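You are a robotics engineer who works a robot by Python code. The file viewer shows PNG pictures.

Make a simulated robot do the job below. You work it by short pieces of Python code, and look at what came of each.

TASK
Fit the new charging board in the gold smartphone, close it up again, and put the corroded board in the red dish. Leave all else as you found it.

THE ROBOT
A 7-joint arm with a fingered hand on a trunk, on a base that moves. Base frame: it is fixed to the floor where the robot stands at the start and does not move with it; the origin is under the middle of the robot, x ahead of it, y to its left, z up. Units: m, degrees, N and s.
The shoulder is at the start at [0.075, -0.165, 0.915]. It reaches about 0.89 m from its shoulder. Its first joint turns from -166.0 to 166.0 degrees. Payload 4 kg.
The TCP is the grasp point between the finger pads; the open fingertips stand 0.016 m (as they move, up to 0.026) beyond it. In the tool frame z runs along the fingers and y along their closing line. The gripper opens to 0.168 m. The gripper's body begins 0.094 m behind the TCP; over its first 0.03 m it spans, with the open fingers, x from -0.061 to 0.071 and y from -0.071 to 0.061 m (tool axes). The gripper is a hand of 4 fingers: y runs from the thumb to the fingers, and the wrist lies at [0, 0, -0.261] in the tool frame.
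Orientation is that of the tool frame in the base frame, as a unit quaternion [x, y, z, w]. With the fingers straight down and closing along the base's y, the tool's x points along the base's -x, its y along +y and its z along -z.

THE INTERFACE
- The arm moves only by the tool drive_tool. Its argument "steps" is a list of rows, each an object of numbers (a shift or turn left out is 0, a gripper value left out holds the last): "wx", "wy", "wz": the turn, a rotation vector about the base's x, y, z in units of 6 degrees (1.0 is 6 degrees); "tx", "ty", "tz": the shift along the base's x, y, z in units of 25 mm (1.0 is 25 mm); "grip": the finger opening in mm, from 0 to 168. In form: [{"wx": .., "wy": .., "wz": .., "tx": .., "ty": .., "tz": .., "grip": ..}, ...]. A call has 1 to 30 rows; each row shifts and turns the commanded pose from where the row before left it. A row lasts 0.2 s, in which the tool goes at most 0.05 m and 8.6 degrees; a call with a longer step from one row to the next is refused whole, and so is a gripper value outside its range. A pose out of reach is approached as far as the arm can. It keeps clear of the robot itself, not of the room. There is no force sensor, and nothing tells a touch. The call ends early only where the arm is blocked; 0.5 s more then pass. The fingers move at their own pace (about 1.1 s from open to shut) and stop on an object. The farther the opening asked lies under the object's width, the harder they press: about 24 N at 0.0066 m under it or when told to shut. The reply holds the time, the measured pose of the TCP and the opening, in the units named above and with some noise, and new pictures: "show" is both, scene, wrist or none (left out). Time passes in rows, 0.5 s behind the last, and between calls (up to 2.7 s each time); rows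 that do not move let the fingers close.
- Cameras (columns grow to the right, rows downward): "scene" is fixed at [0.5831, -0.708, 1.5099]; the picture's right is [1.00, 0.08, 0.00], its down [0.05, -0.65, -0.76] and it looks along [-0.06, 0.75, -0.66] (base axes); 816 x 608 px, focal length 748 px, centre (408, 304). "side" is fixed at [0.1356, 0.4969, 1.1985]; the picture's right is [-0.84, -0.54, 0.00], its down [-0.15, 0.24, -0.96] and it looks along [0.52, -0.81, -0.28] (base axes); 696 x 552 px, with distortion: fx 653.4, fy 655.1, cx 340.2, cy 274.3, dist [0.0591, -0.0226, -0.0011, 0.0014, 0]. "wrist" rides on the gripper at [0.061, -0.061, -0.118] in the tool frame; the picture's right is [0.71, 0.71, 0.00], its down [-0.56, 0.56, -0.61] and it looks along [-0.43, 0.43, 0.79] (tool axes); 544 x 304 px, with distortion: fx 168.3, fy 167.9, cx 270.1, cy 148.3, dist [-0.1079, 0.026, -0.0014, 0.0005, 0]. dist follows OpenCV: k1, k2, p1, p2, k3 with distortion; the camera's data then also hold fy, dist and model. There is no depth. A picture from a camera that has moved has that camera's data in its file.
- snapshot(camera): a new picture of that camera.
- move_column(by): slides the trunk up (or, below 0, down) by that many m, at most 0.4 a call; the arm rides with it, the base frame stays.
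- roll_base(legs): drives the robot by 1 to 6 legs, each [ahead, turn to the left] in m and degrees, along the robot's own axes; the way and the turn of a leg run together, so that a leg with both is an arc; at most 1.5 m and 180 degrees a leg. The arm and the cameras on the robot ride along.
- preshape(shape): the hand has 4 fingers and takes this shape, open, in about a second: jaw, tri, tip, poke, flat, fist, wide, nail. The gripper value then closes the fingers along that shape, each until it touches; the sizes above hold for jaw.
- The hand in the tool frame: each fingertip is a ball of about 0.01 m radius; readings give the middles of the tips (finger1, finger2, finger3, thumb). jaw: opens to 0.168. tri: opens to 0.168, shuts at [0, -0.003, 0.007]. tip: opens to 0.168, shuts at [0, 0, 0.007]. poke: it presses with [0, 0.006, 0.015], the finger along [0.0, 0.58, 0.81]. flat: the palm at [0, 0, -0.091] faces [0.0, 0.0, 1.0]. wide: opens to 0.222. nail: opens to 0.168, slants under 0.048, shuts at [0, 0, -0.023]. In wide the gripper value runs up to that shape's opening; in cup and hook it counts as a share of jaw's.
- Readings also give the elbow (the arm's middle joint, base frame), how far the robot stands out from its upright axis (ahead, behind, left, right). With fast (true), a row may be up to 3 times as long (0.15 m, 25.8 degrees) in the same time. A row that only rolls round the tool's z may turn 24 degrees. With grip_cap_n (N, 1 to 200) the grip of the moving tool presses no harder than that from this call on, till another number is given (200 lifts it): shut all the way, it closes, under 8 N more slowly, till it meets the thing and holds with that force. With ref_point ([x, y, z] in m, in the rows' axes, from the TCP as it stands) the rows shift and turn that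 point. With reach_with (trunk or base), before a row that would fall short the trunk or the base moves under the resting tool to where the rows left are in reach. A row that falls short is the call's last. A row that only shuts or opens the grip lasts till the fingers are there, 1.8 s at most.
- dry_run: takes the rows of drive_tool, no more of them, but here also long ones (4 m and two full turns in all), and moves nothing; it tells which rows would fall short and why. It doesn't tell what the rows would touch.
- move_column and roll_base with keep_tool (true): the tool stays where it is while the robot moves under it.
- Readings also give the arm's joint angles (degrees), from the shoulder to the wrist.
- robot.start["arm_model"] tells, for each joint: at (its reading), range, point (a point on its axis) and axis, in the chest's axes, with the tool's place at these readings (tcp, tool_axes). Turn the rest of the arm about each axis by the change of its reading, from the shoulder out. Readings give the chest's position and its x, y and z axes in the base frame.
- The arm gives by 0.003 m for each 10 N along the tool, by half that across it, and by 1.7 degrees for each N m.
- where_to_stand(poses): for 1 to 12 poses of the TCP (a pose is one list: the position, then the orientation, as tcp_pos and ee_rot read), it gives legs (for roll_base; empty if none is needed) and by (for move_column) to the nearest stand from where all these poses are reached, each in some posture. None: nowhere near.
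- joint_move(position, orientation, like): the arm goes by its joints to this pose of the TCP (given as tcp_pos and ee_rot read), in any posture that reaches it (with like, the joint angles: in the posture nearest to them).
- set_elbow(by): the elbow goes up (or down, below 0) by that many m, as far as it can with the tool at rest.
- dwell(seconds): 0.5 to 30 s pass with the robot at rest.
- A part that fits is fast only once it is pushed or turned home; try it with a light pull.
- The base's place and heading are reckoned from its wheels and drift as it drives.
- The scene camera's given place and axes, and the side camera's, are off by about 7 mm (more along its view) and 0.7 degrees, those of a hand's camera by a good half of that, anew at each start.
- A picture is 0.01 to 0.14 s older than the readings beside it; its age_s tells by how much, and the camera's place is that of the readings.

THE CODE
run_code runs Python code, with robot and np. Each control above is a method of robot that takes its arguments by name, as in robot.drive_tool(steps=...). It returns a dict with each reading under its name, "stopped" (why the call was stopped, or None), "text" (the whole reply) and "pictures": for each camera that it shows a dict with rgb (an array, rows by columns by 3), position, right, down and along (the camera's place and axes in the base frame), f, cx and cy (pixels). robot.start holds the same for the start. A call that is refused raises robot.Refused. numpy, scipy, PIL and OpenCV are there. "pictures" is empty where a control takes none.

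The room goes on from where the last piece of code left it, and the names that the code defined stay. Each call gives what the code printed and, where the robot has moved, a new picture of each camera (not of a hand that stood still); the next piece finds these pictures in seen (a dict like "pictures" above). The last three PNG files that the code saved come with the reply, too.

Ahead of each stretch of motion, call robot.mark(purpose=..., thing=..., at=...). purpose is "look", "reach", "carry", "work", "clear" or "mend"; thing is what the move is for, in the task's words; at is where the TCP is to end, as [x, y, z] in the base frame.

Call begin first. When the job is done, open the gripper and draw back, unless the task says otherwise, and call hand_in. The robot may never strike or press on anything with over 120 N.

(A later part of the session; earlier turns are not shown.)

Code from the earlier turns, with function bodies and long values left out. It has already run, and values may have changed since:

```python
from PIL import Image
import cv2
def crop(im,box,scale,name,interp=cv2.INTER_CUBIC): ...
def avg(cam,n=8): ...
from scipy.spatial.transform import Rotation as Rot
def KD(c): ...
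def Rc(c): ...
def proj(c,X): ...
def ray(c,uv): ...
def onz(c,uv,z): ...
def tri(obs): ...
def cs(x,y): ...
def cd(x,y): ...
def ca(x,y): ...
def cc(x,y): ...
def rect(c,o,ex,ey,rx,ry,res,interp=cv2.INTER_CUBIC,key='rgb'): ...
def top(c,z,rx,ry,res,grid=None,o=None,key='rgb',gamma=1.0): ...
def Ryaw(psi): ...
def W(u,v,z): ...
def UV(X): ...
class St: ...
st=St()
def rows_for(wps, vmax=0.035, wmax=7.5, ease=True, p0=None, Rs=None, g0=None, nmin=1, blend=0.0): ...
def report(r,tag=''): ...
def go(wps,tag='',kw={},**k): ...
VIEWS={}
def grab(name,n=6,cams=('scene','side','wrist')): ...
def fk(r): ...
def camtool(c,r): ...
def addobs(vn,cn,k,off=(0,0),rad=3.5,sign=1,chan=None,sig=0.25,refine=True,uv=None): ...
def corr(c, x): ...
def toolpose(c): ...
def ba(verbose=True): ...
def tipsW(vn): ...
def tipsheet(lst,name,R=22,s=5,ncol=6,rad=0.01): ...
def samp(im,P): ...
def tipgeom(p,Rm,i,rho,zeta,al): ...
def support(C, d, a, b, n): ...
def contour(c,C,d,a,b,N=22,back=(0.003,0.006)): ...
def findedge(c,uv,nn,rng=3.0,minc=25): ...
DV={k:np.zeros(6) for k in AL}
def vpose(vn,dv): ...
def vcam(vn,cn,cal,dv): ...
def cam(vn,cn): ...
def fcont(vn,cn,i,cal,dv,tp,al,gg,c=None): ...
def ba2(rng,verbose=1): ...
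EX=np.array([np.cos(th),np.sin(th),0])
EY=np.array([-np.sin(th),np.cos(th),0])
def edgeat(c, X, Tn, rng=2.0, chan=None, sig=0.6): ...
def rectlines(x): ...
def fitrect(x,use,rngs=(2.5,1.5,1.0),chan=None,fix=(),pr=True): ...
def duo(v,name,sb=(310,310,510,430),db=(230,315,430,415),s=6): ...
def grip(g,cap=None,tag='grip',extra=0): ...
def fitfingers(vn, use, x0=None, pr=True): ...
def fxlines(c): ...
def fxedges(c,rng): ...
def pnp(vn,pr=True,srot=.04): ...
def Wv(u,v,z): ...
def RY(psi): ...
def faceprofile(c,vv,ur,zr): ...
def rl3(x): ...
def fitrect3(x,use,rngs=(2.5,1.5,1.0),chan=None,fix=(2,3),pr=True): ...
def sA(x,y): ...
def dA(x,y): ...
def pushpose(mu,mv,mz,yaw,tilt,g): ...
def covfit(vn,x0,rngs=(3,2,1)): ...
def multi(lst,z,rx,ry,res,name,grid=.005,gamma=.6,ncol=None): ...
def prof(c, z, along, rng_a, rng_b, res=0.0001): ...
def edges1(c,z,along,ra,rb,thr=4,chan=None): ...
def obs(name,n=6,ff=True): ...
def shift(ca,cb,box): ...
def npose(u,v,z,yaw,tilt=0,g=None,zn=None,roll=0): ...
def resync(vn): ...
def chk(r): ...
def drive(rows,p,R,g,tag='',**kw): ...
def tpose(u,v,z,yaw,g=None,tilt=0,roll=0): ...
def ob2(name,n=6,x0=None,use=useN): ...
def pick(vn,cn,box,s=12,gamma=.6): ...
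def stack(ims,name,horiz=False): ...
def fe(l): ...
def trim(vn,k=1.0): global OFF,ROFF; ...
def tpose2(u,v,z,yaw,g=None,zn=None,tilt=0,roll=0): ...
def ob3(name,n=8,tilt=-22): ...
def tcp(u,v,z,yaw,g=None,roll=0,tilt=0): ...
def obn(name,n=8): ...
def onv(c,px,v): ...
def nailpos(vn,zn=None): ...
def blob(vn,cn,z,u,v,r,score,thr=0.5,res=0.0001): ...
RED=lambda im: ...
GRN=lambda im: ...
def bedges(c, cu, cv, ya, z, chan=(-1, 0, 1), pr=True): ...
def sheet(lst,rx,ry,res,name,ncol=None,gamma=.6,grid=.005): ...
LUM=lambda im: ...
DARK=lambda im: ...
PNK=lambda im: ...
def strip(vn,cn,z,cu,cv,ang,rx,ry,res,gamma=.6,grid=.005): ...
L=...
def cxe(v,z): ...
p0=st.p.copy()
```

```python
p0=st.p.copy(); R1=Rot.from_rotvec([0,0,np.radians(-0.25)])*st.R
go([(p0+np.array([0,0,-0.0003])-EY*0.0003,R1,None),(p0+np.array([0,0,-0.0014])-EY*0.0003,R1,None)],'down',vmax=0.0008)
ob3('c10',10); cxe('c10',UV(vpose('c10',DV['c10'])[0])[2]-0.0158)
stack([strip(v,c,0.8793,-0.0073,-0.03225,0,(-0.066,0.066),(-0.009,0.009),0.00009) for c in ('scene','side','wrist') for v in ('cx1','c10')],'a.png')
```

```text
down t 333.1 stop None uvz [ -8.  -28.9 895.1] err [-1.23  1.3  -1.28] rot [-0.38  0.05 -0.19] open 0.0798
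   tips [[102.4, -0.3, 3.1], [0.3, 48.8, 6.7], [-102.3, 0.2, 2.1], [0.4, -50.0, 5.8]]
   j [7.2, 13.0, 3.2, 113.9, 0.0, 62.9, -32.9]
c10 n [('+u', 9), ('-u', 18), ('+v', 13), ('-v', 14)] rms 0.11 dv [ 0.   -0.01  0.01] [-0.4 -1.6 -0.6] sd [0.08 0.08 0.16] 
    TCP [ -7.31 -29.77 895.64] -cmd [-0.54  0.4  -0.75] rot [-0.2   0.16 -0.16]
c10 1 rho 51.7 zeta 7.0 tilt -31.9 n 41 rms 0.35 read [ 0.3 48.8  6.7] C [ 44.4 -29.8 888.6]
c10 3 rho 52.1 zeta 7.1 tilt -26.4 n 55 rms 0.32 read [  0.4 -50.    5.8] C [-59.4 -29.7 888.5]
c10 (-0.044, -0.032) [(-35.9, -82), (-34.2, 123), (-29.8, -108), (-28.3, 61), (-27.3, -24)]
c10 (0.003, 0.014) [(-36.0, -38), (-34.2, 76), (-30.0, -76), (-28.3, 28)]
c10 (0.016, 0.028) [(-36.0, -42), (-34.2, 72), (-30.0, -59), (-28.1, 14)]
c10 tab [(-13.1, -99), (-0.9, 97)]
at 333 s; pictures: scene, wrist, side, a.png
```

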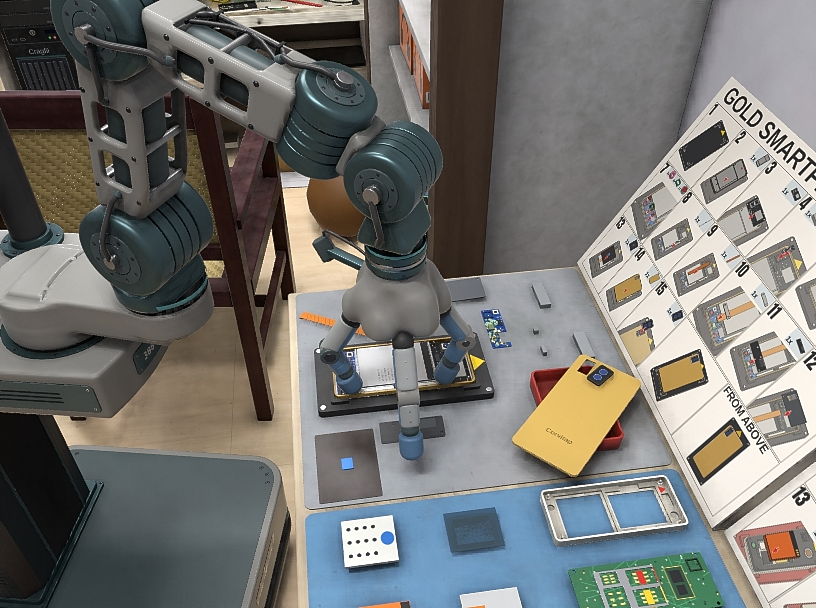

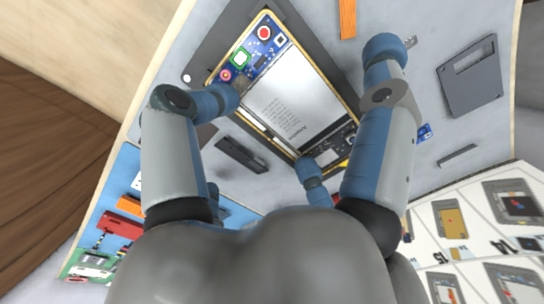

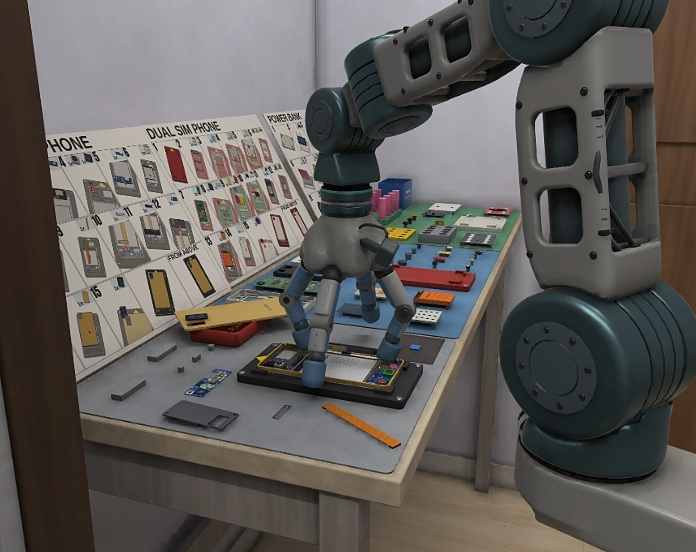

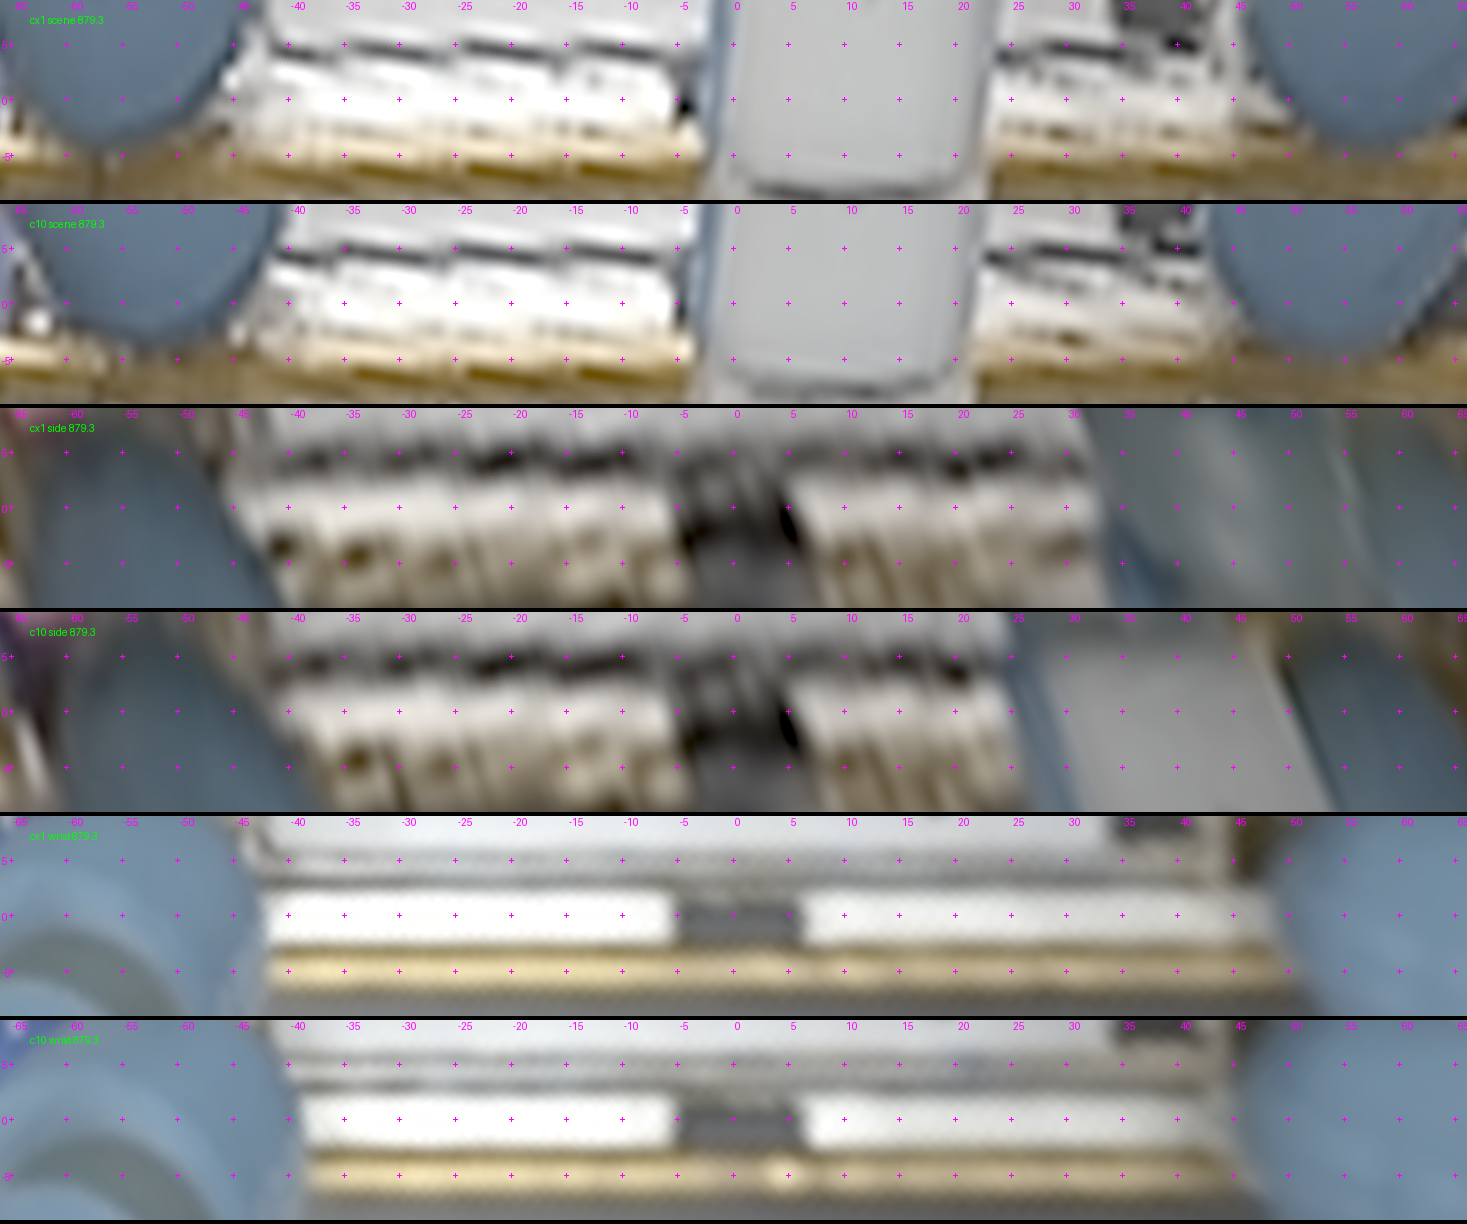

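```python
robot.mark(purpose='work',thing='antenna lead',at=list(map(float,W(-0.0073,-0.0295,0.895))))
p0=st.p.copy()
go([(p0+np.array([0,0,-0.004]),None,None)],'press',vmax=0.0015)
ob3('c11',8); cxe('c11',0.8793)
go([(p0+np.array([0,0,0.0005]),None,None)],'unload',vmax=0.003,kw=dict(grip_cap_n=1))
go([(p0+np.array([0,0,0.0033]),None,None)],'pull',vmax=0.0012)
ob3('c12',8); cxe('c12',0.8793)
stack([strip(v,c,0.8793,-0.0073,-0.03225,0,(-0.066,0.066),(-0.009,0.009),0.00009) for c in ('scene','side','wrist') for v in ('c11','c12')],'a.png')
```

```text
press t 334.3 stop None uvz [ -6.  -30.3 894.4] err [ 0.79 -0.18  2.02] rot [-0.45 -0.04 -0.19] open 0.0797
   tips [[102.4, -0.3, 3.1], [0.3, 48.8, 6.7], [-102.3, 0.2, 2.1], [0.4, -48.8, 6.2]]
   j [7.3, 13.0, 3.3, 114.1, -0.1, 62.5, -33.0]
c11 n [('+u', 8), ('-u', 18), ('+v', 13), ('-v', 14)] rms 0.14 dv [ 0.   -0.01  0.02] [-1.3  0.3  0.1] sd [0.08 0.08 0.16] 
    TCP [ -7.27 -30.05 894.46] -cmd [-0.5   0.11  2.08] rot [-0.26  0.03 -0.19]
c11 1 rho 51.6 zeta 6.8 tilt -23.8 n 44 rms 0.33 read [ 0.3 48.8  6.7] C [ 44.3 -30.1 887.8]
c11 3 rho 51.8 zeta 6.8 tilt -22.9 n 55 rms 0.30 read [  0.4 -48.8   6.2] C [-59.1 -30.  887.6]
c11 (-0.044, -0.032) [(-36.2, -81), (-34.5, 126), (-30.0, -120), (-28.6, 72), (-27.4, -38)]
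c11 (0.003, 0.014) [(-36.3, -47), (-34.5, 79), (-30.3, -73), (-28.5, 27)]
c11 (0.016, 0.028) [(-36.3, -41), (-34.4, 75), (-30.3, -65), (-28.4, 18)]
c11 tab [(-13.0, -93), (-0.7, 101)]
unload t 335.6 stop None uvz [ -6.9 -31.2 893.8] err [-0.11 -1.   -3.08] rot [-0.32  0.3  -0.35] open 0.0796
   tips [[117.8, 0.0, -7.8], [0.3, 48.5, 6.0], [-117.8, -0.3, -7.1], [0.4, -48.8, 6.2]]
   j [7.3, 13.0, 3.2, 113.9, 0.0, 62.9, -32.9]
pull t 336.7 stop None uvz [ -6.8 -30.3 898.1] err [-0.01 -0.1  -1.58] rot [-0.32  0.3  -0.35] open 0.0797
   tips [[120.5, 0.2, -9.0], [-0.6, 49.5, 6.7], [-121.1, 0.0, -9.4], [-0.2, -48.3, 6.6]]
   j [7.3, 13.0, 3.0, 113.6, 0.0, 63.3, -32.8]
c12 n [('+u', 11), ('-u', 18), ('+v', 18), ('-v', 14)] rms 0.16 dv [ 0.   -0.01  0.01] [-1.2 -0.6 -0.4] sd [0.08 0.07 0.16] 
    TCP [ -7.01 -29.91 897.75] -cmd [-0.24  0.26 -1.94] rot [-0.4   0.17 -0.22]
c12 1 rho 52.5 zeta 7.0 tilt -17.9 n 40 rms 0.36 read [-0.6 49.5  6.7] C [ 45.5 -30.  890.7]
c12 3 rho 52.1 zeta 7.2 tilt -25.2 n 52 rms 0.34 read [ -0.2 -48.3   6.6] C [-59.1 -29.8 890.6]
c12 (-0.044, -0.032) [(-36.6, -39), (-35.3, 87), (-30.8, -119), (-28.8, 73), (-27.4, -37)]
c12 (0.003, 0.014) [(-36.6, -17), (-35.0, 69), (-30.8, -85), (-28.7, 32)]
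c12 (0.016, 0.028) [(-36.5, -25), (-34.8, 68), (-30.6, -65)]
c12 tab [(-12.0, -92), (0.4, 86)]
at 337 s; pictures: scene, wrist, side, a.png
```

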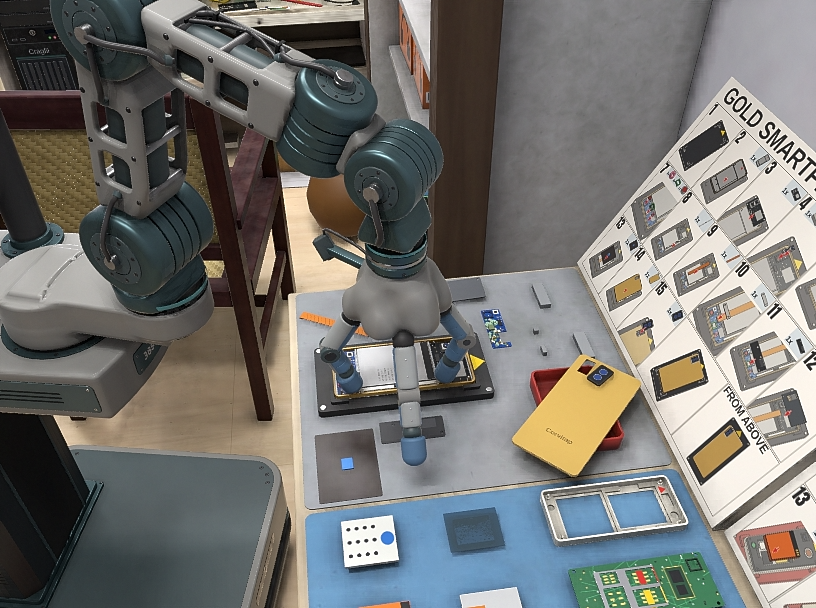

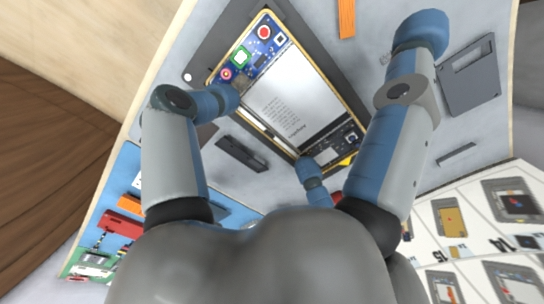

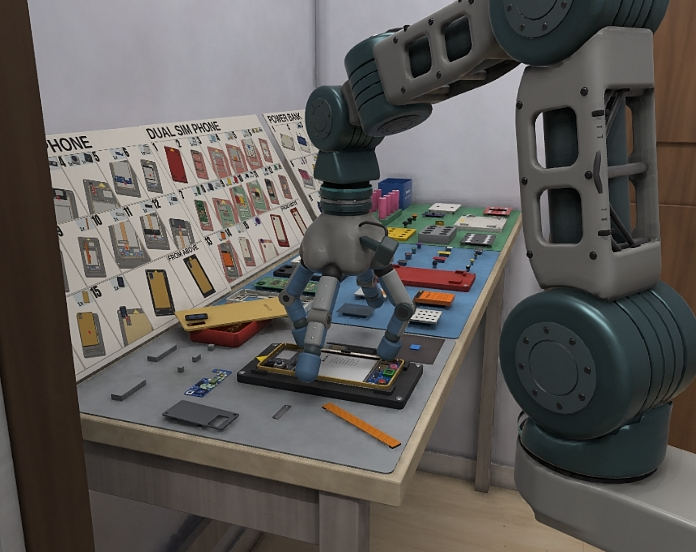

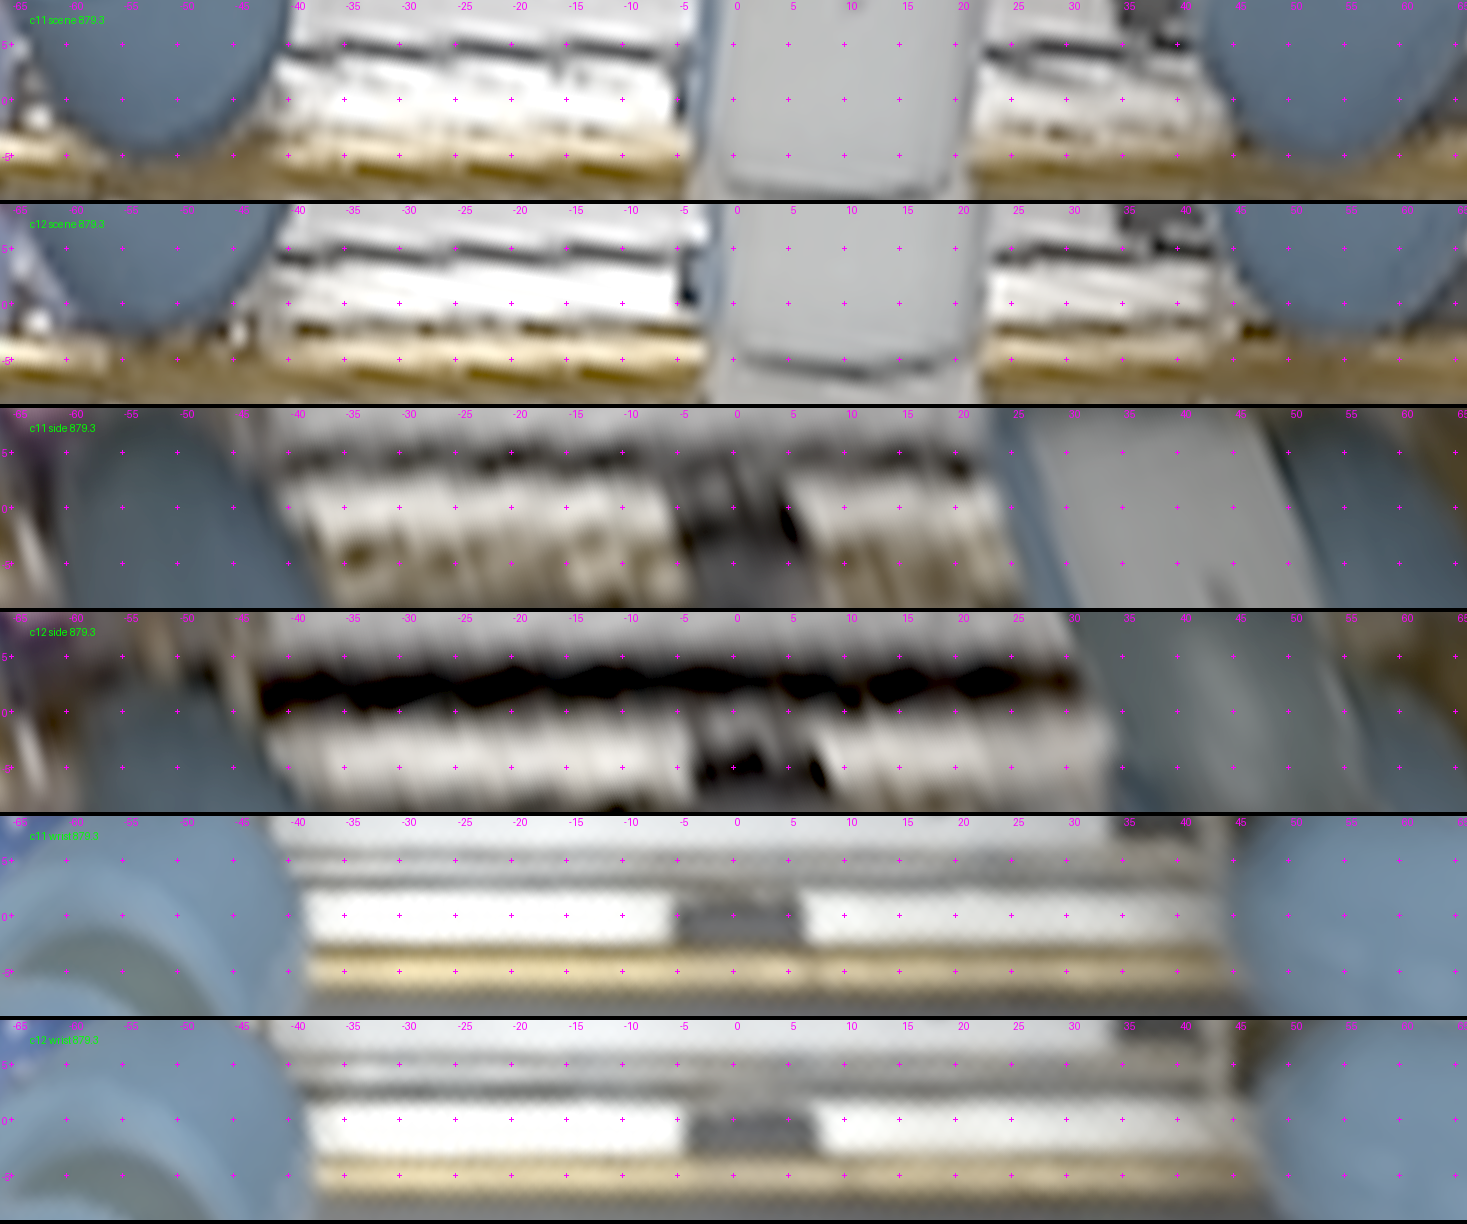

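```python
q,_=avg('scene',12); q2,_=avg('side',12)
im=cv2.resize(q['f32'][70:540,570:816],None,fx=4,fy=4,interpolation=cv2.INTER_CUBIC); Image.fromarray(np.clip(im,0,255).astype(np.uint8)[:1000]).save('a.png'); Image.fromarray(np.clip(im,0,255).astype(np.uint8)[800:]).save('b.png')
im=cv2.resize(q2['f32'][120:380,40:260],None,fx=6,fy=6,interpolation=cv2.INTER_CUBIC); Image.fromarray((255*(np.clip(im,0,255)/255)**.8).astype(np.uint8)).save('c.png')
import os; print(sorted(os.listdir('.'))[:200])
```

```text
['.link', '.mark', '.new', '.shown', 'a.png', 'b.png', 'c.png', 'd.png', 'e.png', 'f.png', 'now.json', 'pics', 'printed.txt']
at 337 s; pictures: a.png, b.png, c.png
```

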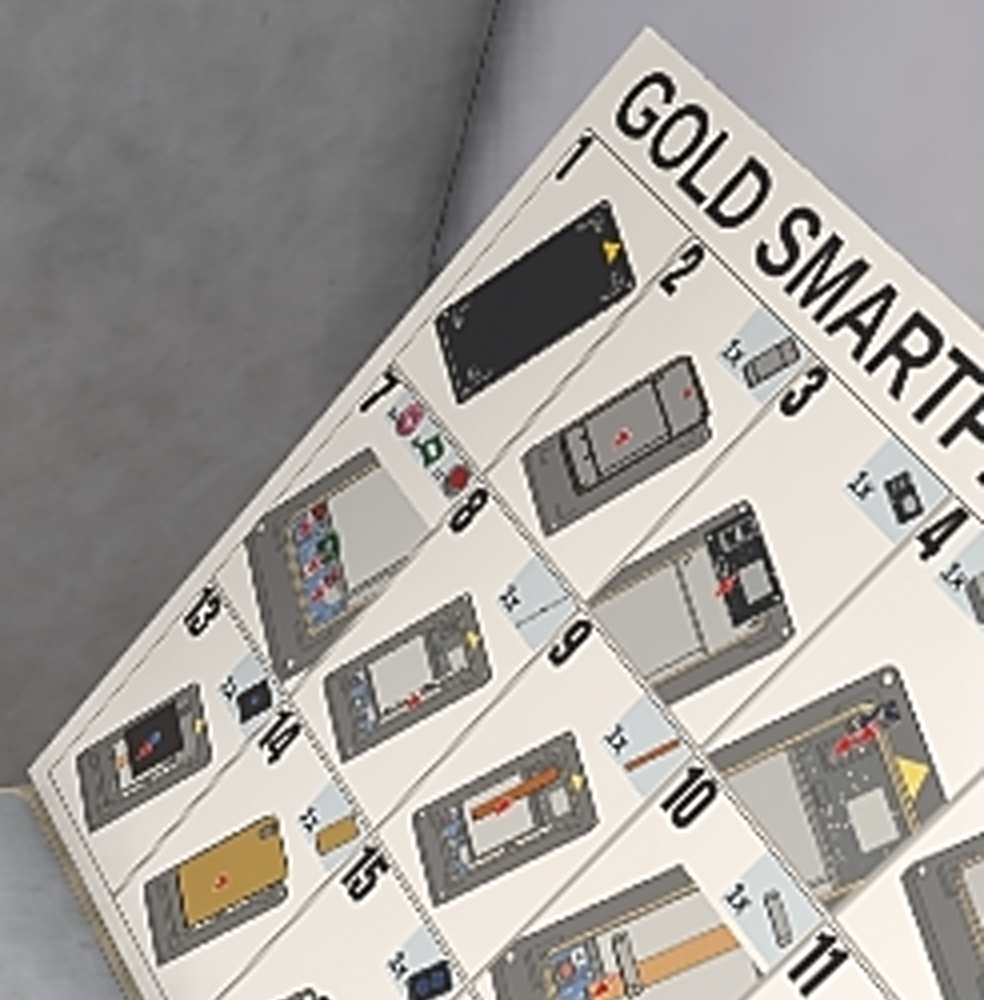

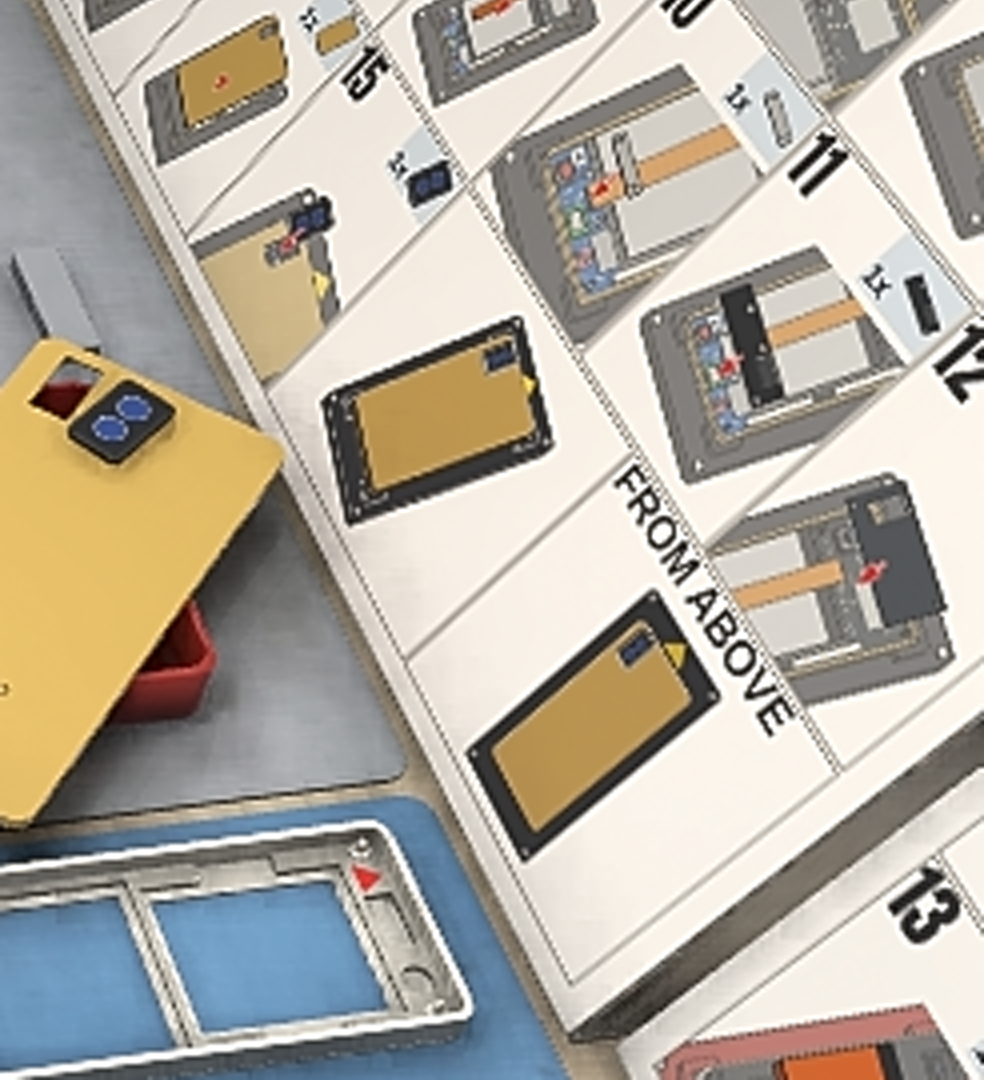

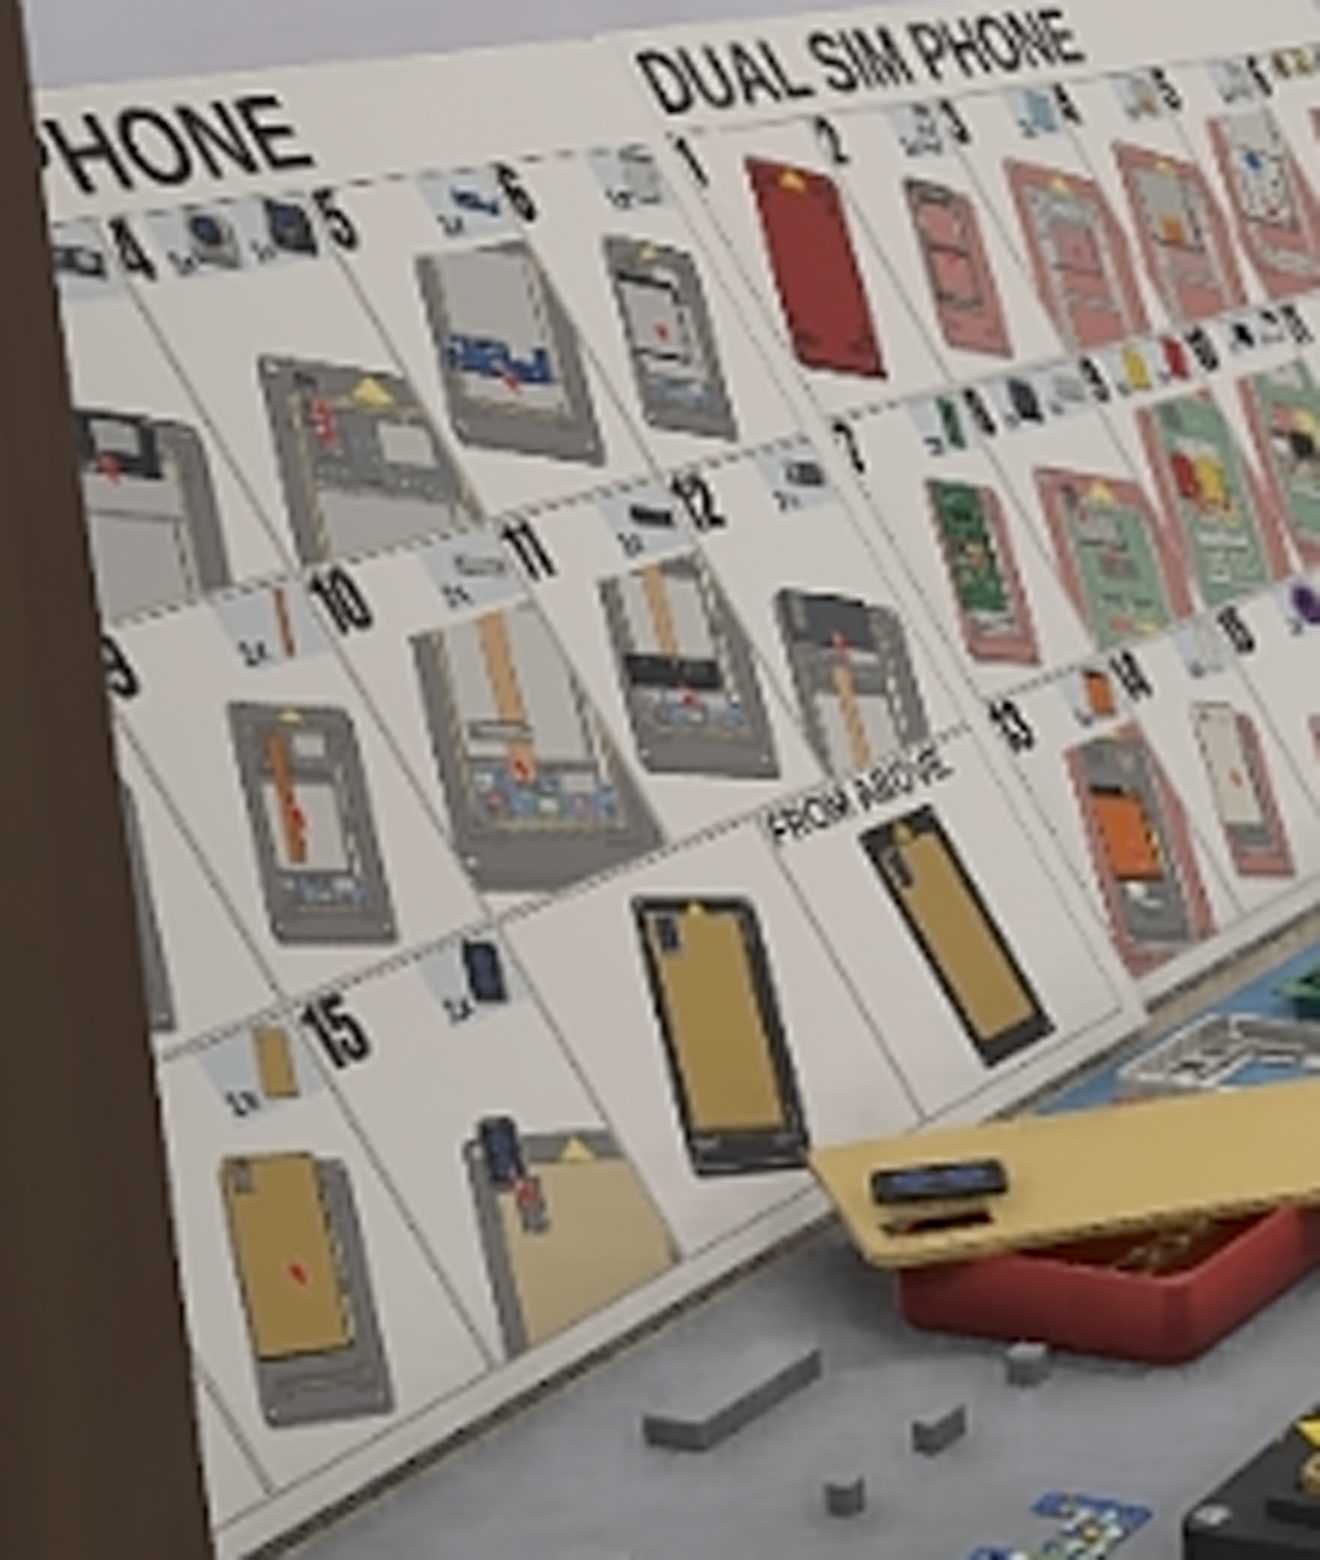

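```python
pc=st.p.copy()   # command for TCP 897.75
go([(pc+np.array([0,0,0.003]),None,None)],'clear',vmax=0.003,kw=dict(grip_cap_n=5))
go([(pc+np.array([0,0,-0.0012])-EX*0.0001,None,None)],'down',vmax=0.002)
ob3('c13',8); cxe('c13',UV(vpose('c13',DV['c13'])[0])[2]-0.0162)
def sideh(v,rg=(-0.045,-0.018),z=0.8793): print(v,'side',fe(edges1(cam(v,'side'),z,'u',rg,(-0.042,-0.024),thr=6)))
for v in ('cx1','c9','c10','c11','c12','c13'): sideh(v)
```

```text
clear t 337.7 stop None uvz [ -6.7 -31.1 900.2] err [ 0.1  -0.95 -2.48] rot [-0.32  0.3  -0.35] open 0.0796
   tips [[105.0, 0.2, 0.7], [-0.6, 49.5, 6.7], [-108.2, -0.2, 0.4], [-0.3, -48.9, 5.9]]
   j [7.4, 12.9, 2.9, 113.2, 0.0, 64.0, -32.9]
down t 338.9 stop None uvz [ -7.6 -31.7 897.3] err [-0.75 -1.55 -1.18] rot [-0.31  0.14 -0.19] open 0.0796
   tips [[101.4, 0.0, 2.7], [-0.6, 49.5, 6.7], [-101.9, 0.7, 3.4], [-0.3, -48.9, 5.9]]
   j [7.3, 12.9, 3.1, 113.7, 0.0, 63.2, -32.9]
c13 n [('+u', 9), ('-u', 18), ('+v', 14), ('-v', 14)] rms 0.13 dv [ 0.   -0.01  0.01] [-0.5 -1.  -0.1] sd [0.08 0.08 0.16] 
    TCP [ -6.99 -30.2  896.86] -cmd [-0.12 -0.03 -1.63] rot [-0.34  0.19 -0.21]
c13 1 rho 52.2 zeta 7.1 tilt -21.2 n 42 rms 0.34 read [-0.6 49.5  6.7] C [ 45.2 -30.3 889.7]
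c13 3 rho 51.9 zeta 6.9 tilt -24.7 n 53 rms 0.34 read [ -0.3 -48.9   5.9] C [-58.8 -30.1 890. ]
c13 (-0.044, -0.032) [(-36.8, 15), (-35.9, -42), (-34.6, 87), (-30.2, -117), (-28.2, 75)]
c13 (0.003, 0.014) [(-35.9, -27), (-34.2, 70), (-30.1, -82), (-28.1, 35)]
c13 (0.016, 0.028) [(-35.7, -30), (-34.0, 64), (-29.9, -67), (-27.8, 19)]
c13 tab [(-12.5, -103), (-0.3, 96)]
cx1 side [(-40.5, 20), (-34.2, 45), (-30.1, -63), (-26.1, 46)]
c9 side [(-40.4, 15), (-34.7, 36), (-30.5, -61), (-26.3, 47)]
c10 side [(-40.5, 18), (-34.2, 45), (-30.1, -63), (-26.1, 46)]
c11 side [(-40.4, 18), (-34.0, 46), (-30.0, -62), (-26.0, 45)]
c12 side [(-38.7, 50), (-33.8, -55), (-26.5, 40)]
c13 side [(-38.2, 42), (-32.5, -54), (-26.6, 42)]
at 339 s; pictures: scene, wrist, side
```

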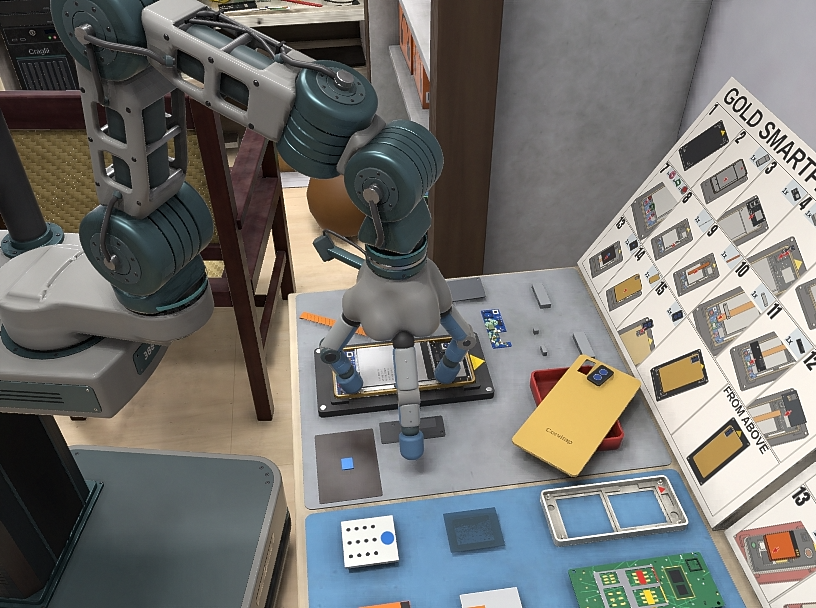

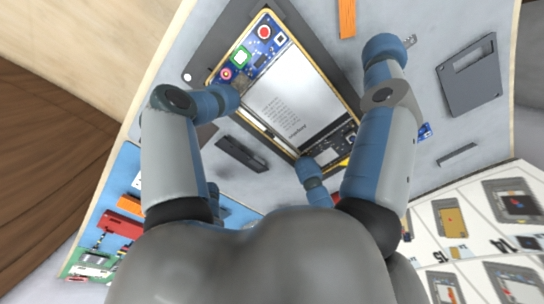

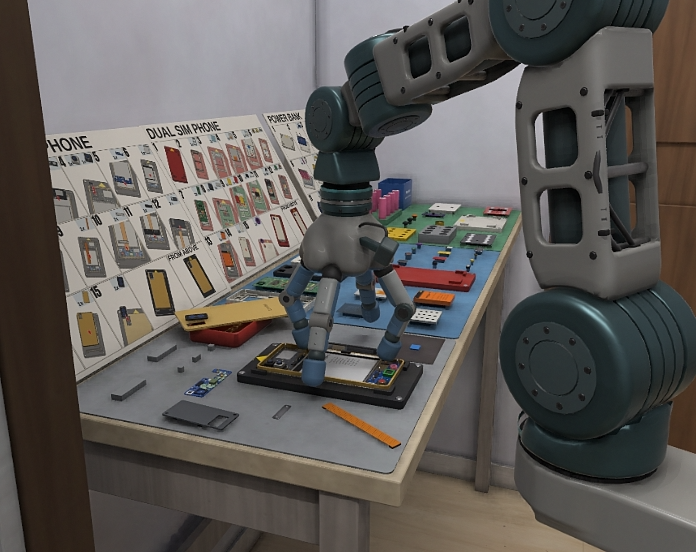

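```python
pc=st.p.copy()-EX*0.0003   # command for TCP 896.86
go([(pc+np.array([0,0,-0.0015]),None,None),(pc+np.array([0,0,-0.009]),None,None)],'press',vmax=0.002)
ob3('c14',8); cxe('c14',0.8793); sideh('c14')
go([(pc+np.array([0,0,-0.0015]),None,None)],'unload',vmax=0.003,kw=dict(grip_cap_n=1))
ob3('c15',6); sideh('c15')
go([(pc+np.array([0,0,0.0001]),None,None)],'pull',vmax=0.001)
ob3('c16',6); sideh('c16')
```

```text
press t 340.4 stop None uvz [ -5.7 -30.2 894.9] err [ 1.43 -0.03  5.42] rot [-0.45 -0.04 -0.26] open 0.0805
   tips [[101.4, 0.0, 2.7], [-0.6, 49.5, 6.7], [-101.9, 0.7, 3.4], [-0.3, -48.9, 5.9]]
   j [7.3, 12.9, 3.2, 114.2, 0.1, 62.3, -32.9]
c14 n [('+u', 9), ('-u', 18), ('+v', 14), ('-v', 14)] rms 0.12 dv [-0. -0.  0.] [-2.1 -1.9 -0.7] sd [0.08 0.08 0.15] 
    TCP [ -7.43 -29.93 895.17] -cmd [-0.26  0.24  5.69] rot [-0.51 -0.06 -0.11]
c14 1 rho 51.7 zeta 6.3 tilt -37.4 n 43 rms 0.27 read [-0.6 49.5  6.7] C [ 44.3 -30.  889. ]
c14 3 rho 52.0 zeta 6.8 tilt -26.7 n 55 rms 0.27 read [ -0.3 -48.9   5.9] C [-59.4 -29.9 888.3]
c14 (-0.044, -0.032) [(-36.3, -80), (-34.6, 123), (-30.2, -110), (-28.7, 65), (-27.4, -41)]
c14 (0.003, 0.014) [(-36.2, -41), (-34.3, 79), (-30.1, -73), (-28.4, 29)]
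c14 (0.016, 0.028) [(-36.2, -46), (-34.3, 75), (-30.1, -60), (-28.2, 14)]
c14 tab [(-12.9, -99), (-0.5, 97)]
c14 side [(-40.3, 20), (-37.2, -11), (-33.7, 50), (-29.8, -61), (-25.8, 43)]
unload t 342.2 stop None uvz [ -5.9 -30.5 895. ] err [ 1.27 -0.3  -1.98] rot [-0.16  0.32 -0.03] open 0.0806
   tips [[120.1, 0.1, -8.9], [-0.5, 48.7, 6.3], [-119.1, -0.1, -7.7], [-0.3, -48.9, 5.9]]
   j [7.4, 12.9, 3.2, 113.9, -0.1, 62.9, -33.0]
c15 n [('+u', 9), ('-u', 18), ('+v', 16), ('-v', 14)] rms 0.12 dv [ 0. -0.  0.] [-1.7 -0.7 -0.8] sd [0.08 0.07 0.15] 
    TCP [ -7.66 -30.24 895.13] -cmd [-0.49 -0.07 -1.86] rot [-0.24  0.23 -0.04]
c15 1 rho 51.6 zeta 6.0 tilt -39.3 n 43 rms 0.34 read [-0.5 48.7  6.3] C [ 43.9 -30.2 889.1]
c15 3 rho 51.7 zeta 6.7 tilt -26.0 n 48 rms 0.30 read [ -0.3 -48.9   5.9] C [-59.4 -30.3 888.5]
c15 side [(-40.5, 19), (-34.3, 44), (-30.2, -62), (-26.1, 46)]
pull t 343.5 stop None uvz [ -7.4 -30.5 896.8] err [-0.19 -0.38 -1.78] rot [-0.24  0.23 -0.19] open 0.0797
   tips [[120.8, 0.0, -8.9], [-0.1, 47.9, 6.8], [-121.1, 0.2, -9.9], [-0.3, -48.9, 5.9]]
   j [7.4, 12.9, 3.0, 113.8, 0.0, 63.2, -32.9]
c16 n [('+u', 10), ('-u', 18), ('+v', 16), ('-v', 14)] rms 0.14 dv [ 0.   -0.    0.01] [-1.8 -0.2 -1.2] sd [0.08 0.08 0.15] 
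    TCP [ -7.59 -30.43 897.03] -cmd [-0.42 -0.26 -1.56] rot [-0.36  0.17 -0.19]
c16 1 rho 51.2 zeta 6.5 tilt -22.3 n 49 rms 0.39 read [-0.1 47.9  6.8] C [ 43.6 -30.5 890.5]
c16 3 rho 51.2 zeta 6.6 tilt -26.7 n 52 rms 0.25 read [ -0.3 -48.9   5.9] C [-58.8 -30.3 890.5]
c16 side [(-40.5, 18), (-34.2, 44), (-30.1, -61), (-26.1, 45)]
at 343 s; pictures: scene, wrist, side
```

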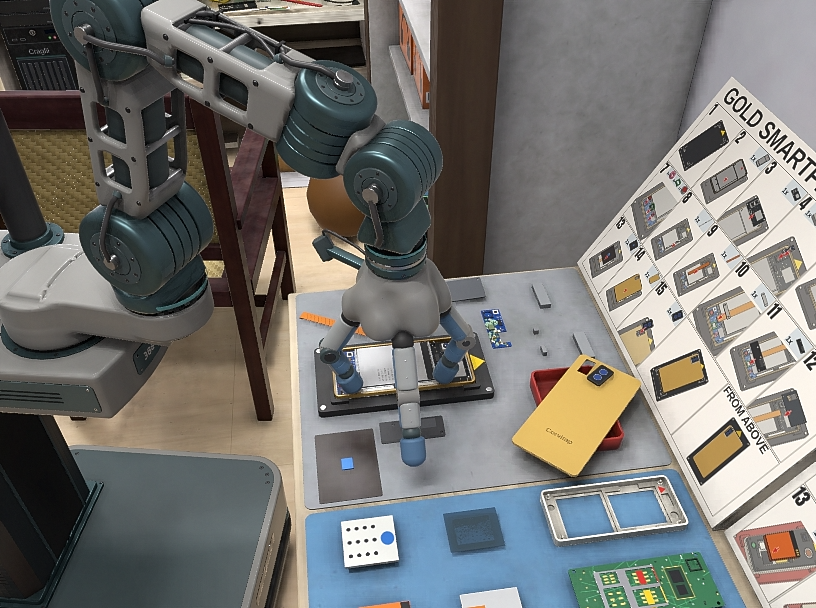

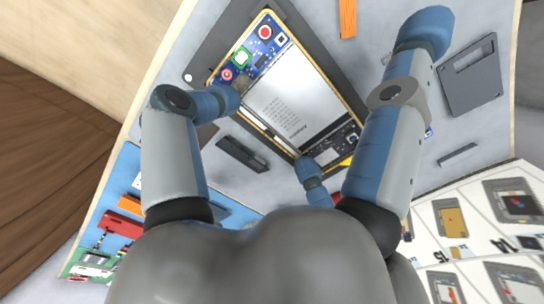

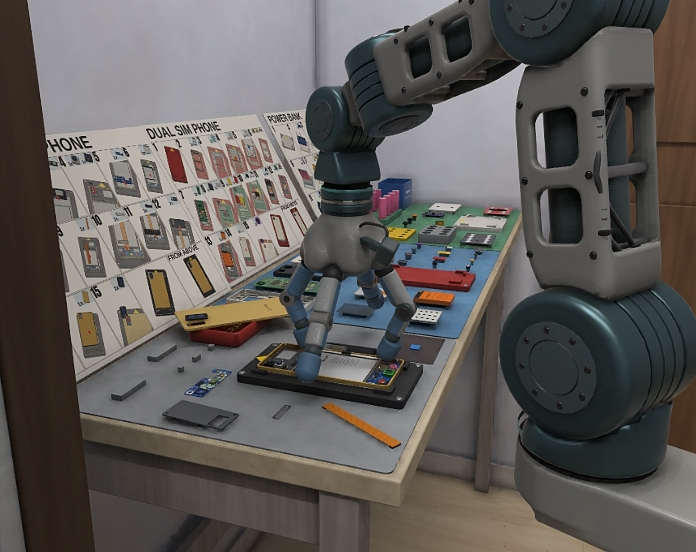

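```python
for v in ('cx1','c16'):
    for rg in ((-0.045,-0.03),(0.003,0.02)): sideh(v,rg)
vs=['in0','top4','brk8b','cx4','c0','o3']
sheet([(v,'scene',0.8756) for v in vs],(-0.080,-0.050),(-0.036,0.038),0.000115,'a.png',ncol=6,grid=.002,gamma=.8)
for v in ['spk11','in0','top0','top4','top6','brk8','brk8b','flx9','flx10','cx4','nb10','g0','g7','o0','c0','o3']:
    if v in VIEWS:
        try: print(v,'marker',blob(v,'scene',0.8756,-0.058,0.030,0.0028,DARK),'motor',blob(v,'scene',0.879,-0.069,0.025,0.006,RED),'pink',blob(v,'scene',0.879,-0.071,-0.0177,0.007,PNK))
        except Exception as e: print(v,e)
```

```text
cx1 side [(-41.0, 21), (-38.0, -11), (-34.5, 52), (-30.2, -59), (-26.0, 41)]
cx1 side [(-34.0, 31), (-30.1, -49), (-26.1, 37)]
c16 side [(-41.0, 18), (-38.0, -9), (-34.5, 49), (-30.2, -56), (-25.9, 40)]
c16 side [(-34.0, 30), (-30.0, -48), (-26.1, 36)]
code130:5: RuntimeWarning: invalid value encountered in scalar divide
  return np.round(np.array([u-r+res*(xx*s).sum()/s.sum(),v+r-res*(yy*s).sum()/s.sum()])*1000,2),round(2*np.sqrt((s>0).sum()/np.pi)*res*1000,1)
spk11 marker (array([-57.89,  29.72]), np.float64(4.0)) motor (array([-68.86,  25.12]), np.float64(5.6)) pink (array([nan, nan]), np.float64(0.0))
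in0 marker (array([-57.9 ,  29.63]), np.float64(3.9)) motor (array([-68.86,  25.1 ]), np.float64(5.6)) pink (array([-71.18, -18.6 ]), np.float64(9.4))
top0 marker (array([-57.9 ,  29.63]), np.float64(3.9)) motor (array([-68.86,  25.13]), np.float64(5.7)) pink (array([-71.19, -18.69]), np.float64(9.4))
top4 marker (array([-57.9 ,  29.63]), np.float64(3.9)) motor (array([-68.86,  25.12]), np.float64(5.7)) pink (array([-71.14, -18.72]), np.float64(9.5))
top6 marker (array([-57.91,  29.64]), np.float64(3.9)) motor (array([-68.84,  25.12]), np.float64(5.7)) pink (array([-71.15, -18.7 ]), np.float64(9.5))
brk8 marker (array([-57.86,  29.56]), np.float64(4.0)) motor (array([-68.95,  25.11]), np.float64(6.2)) pink (array([-71.23, -18.7 ]), np.float64(9.2))
brk8b marker (array([-57.86,  29.57]), np.float64(4.0)) motor (array([-68.94,  25.11]), np.float64(6.2)) pink (array([-71.22, -18.7 ]), np.float64(9.2))
flx9 marker (array([-58.05,  29.9 ]), np.float64(4.4)) motor (array([-69.74,  25.35]), np.float64(5.8)) pink (array([-71.45, -18.18]), np.float64(9.4))
flx10 marker (array([-58.05,  29.9 ]), np.float64(4.4)) motor (array([-69.75,  25.36]), np.float64(5.9)) pink (array([-71.45, -18.18]), np.float64(9.5))
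cx4 marker (array([-58.06,  29.9 ]), np.float64(4.4)) motor (array([-69.81,  25.33]), np.float64(6.0)) pink (array([-71.44, -18.2 ]), np.float64(9.4))
nb10 marker (array([-57.47,  29.77]), np.float64(4.8)) motor (array([nan, nan]), np.float64(0.0)) pink (array([-77.79, -18.86]), np.float64(3.2))
g0 marker (array([-57.41,  30.05]), np.float64(4.9)) motor (array([-68.84,  25.09]), np.float64(5.6)) pink (array([-70.99, -18.26]), np.float64(9.3))
g7 marker (array([-57.54,  29.8 ]), np.float64(4.7)) motor (array([-68.87,  25.24]), np.float64(5.8)) pink (array([-70.78, -17.83]), np.float64(9.6))
o0 marker (array([-57.52,  29.78]), np.float64(4.7)) motor (array([-68.9 ,  25.18]), np.float64(5.7)) pink (array([-70.76, -18.17]), np.float64(9.2))
c0 marker (array([-57.55,  29.78]), np.float64(4.6)) motor (array([-68.91,  25.15]), np.float64(6.0)) pink (array([-70.88, -17.99]), np.float64(9.9))
o3 marker (array([-57.61,  29.86]), np.float64(4.3)) motor (array([-68.88,  25.22]), np.float64(5.7)) pink (array([-70.88, -18.2 ]), np.float64(9.5))
at 343 s; pictures: a.png
```

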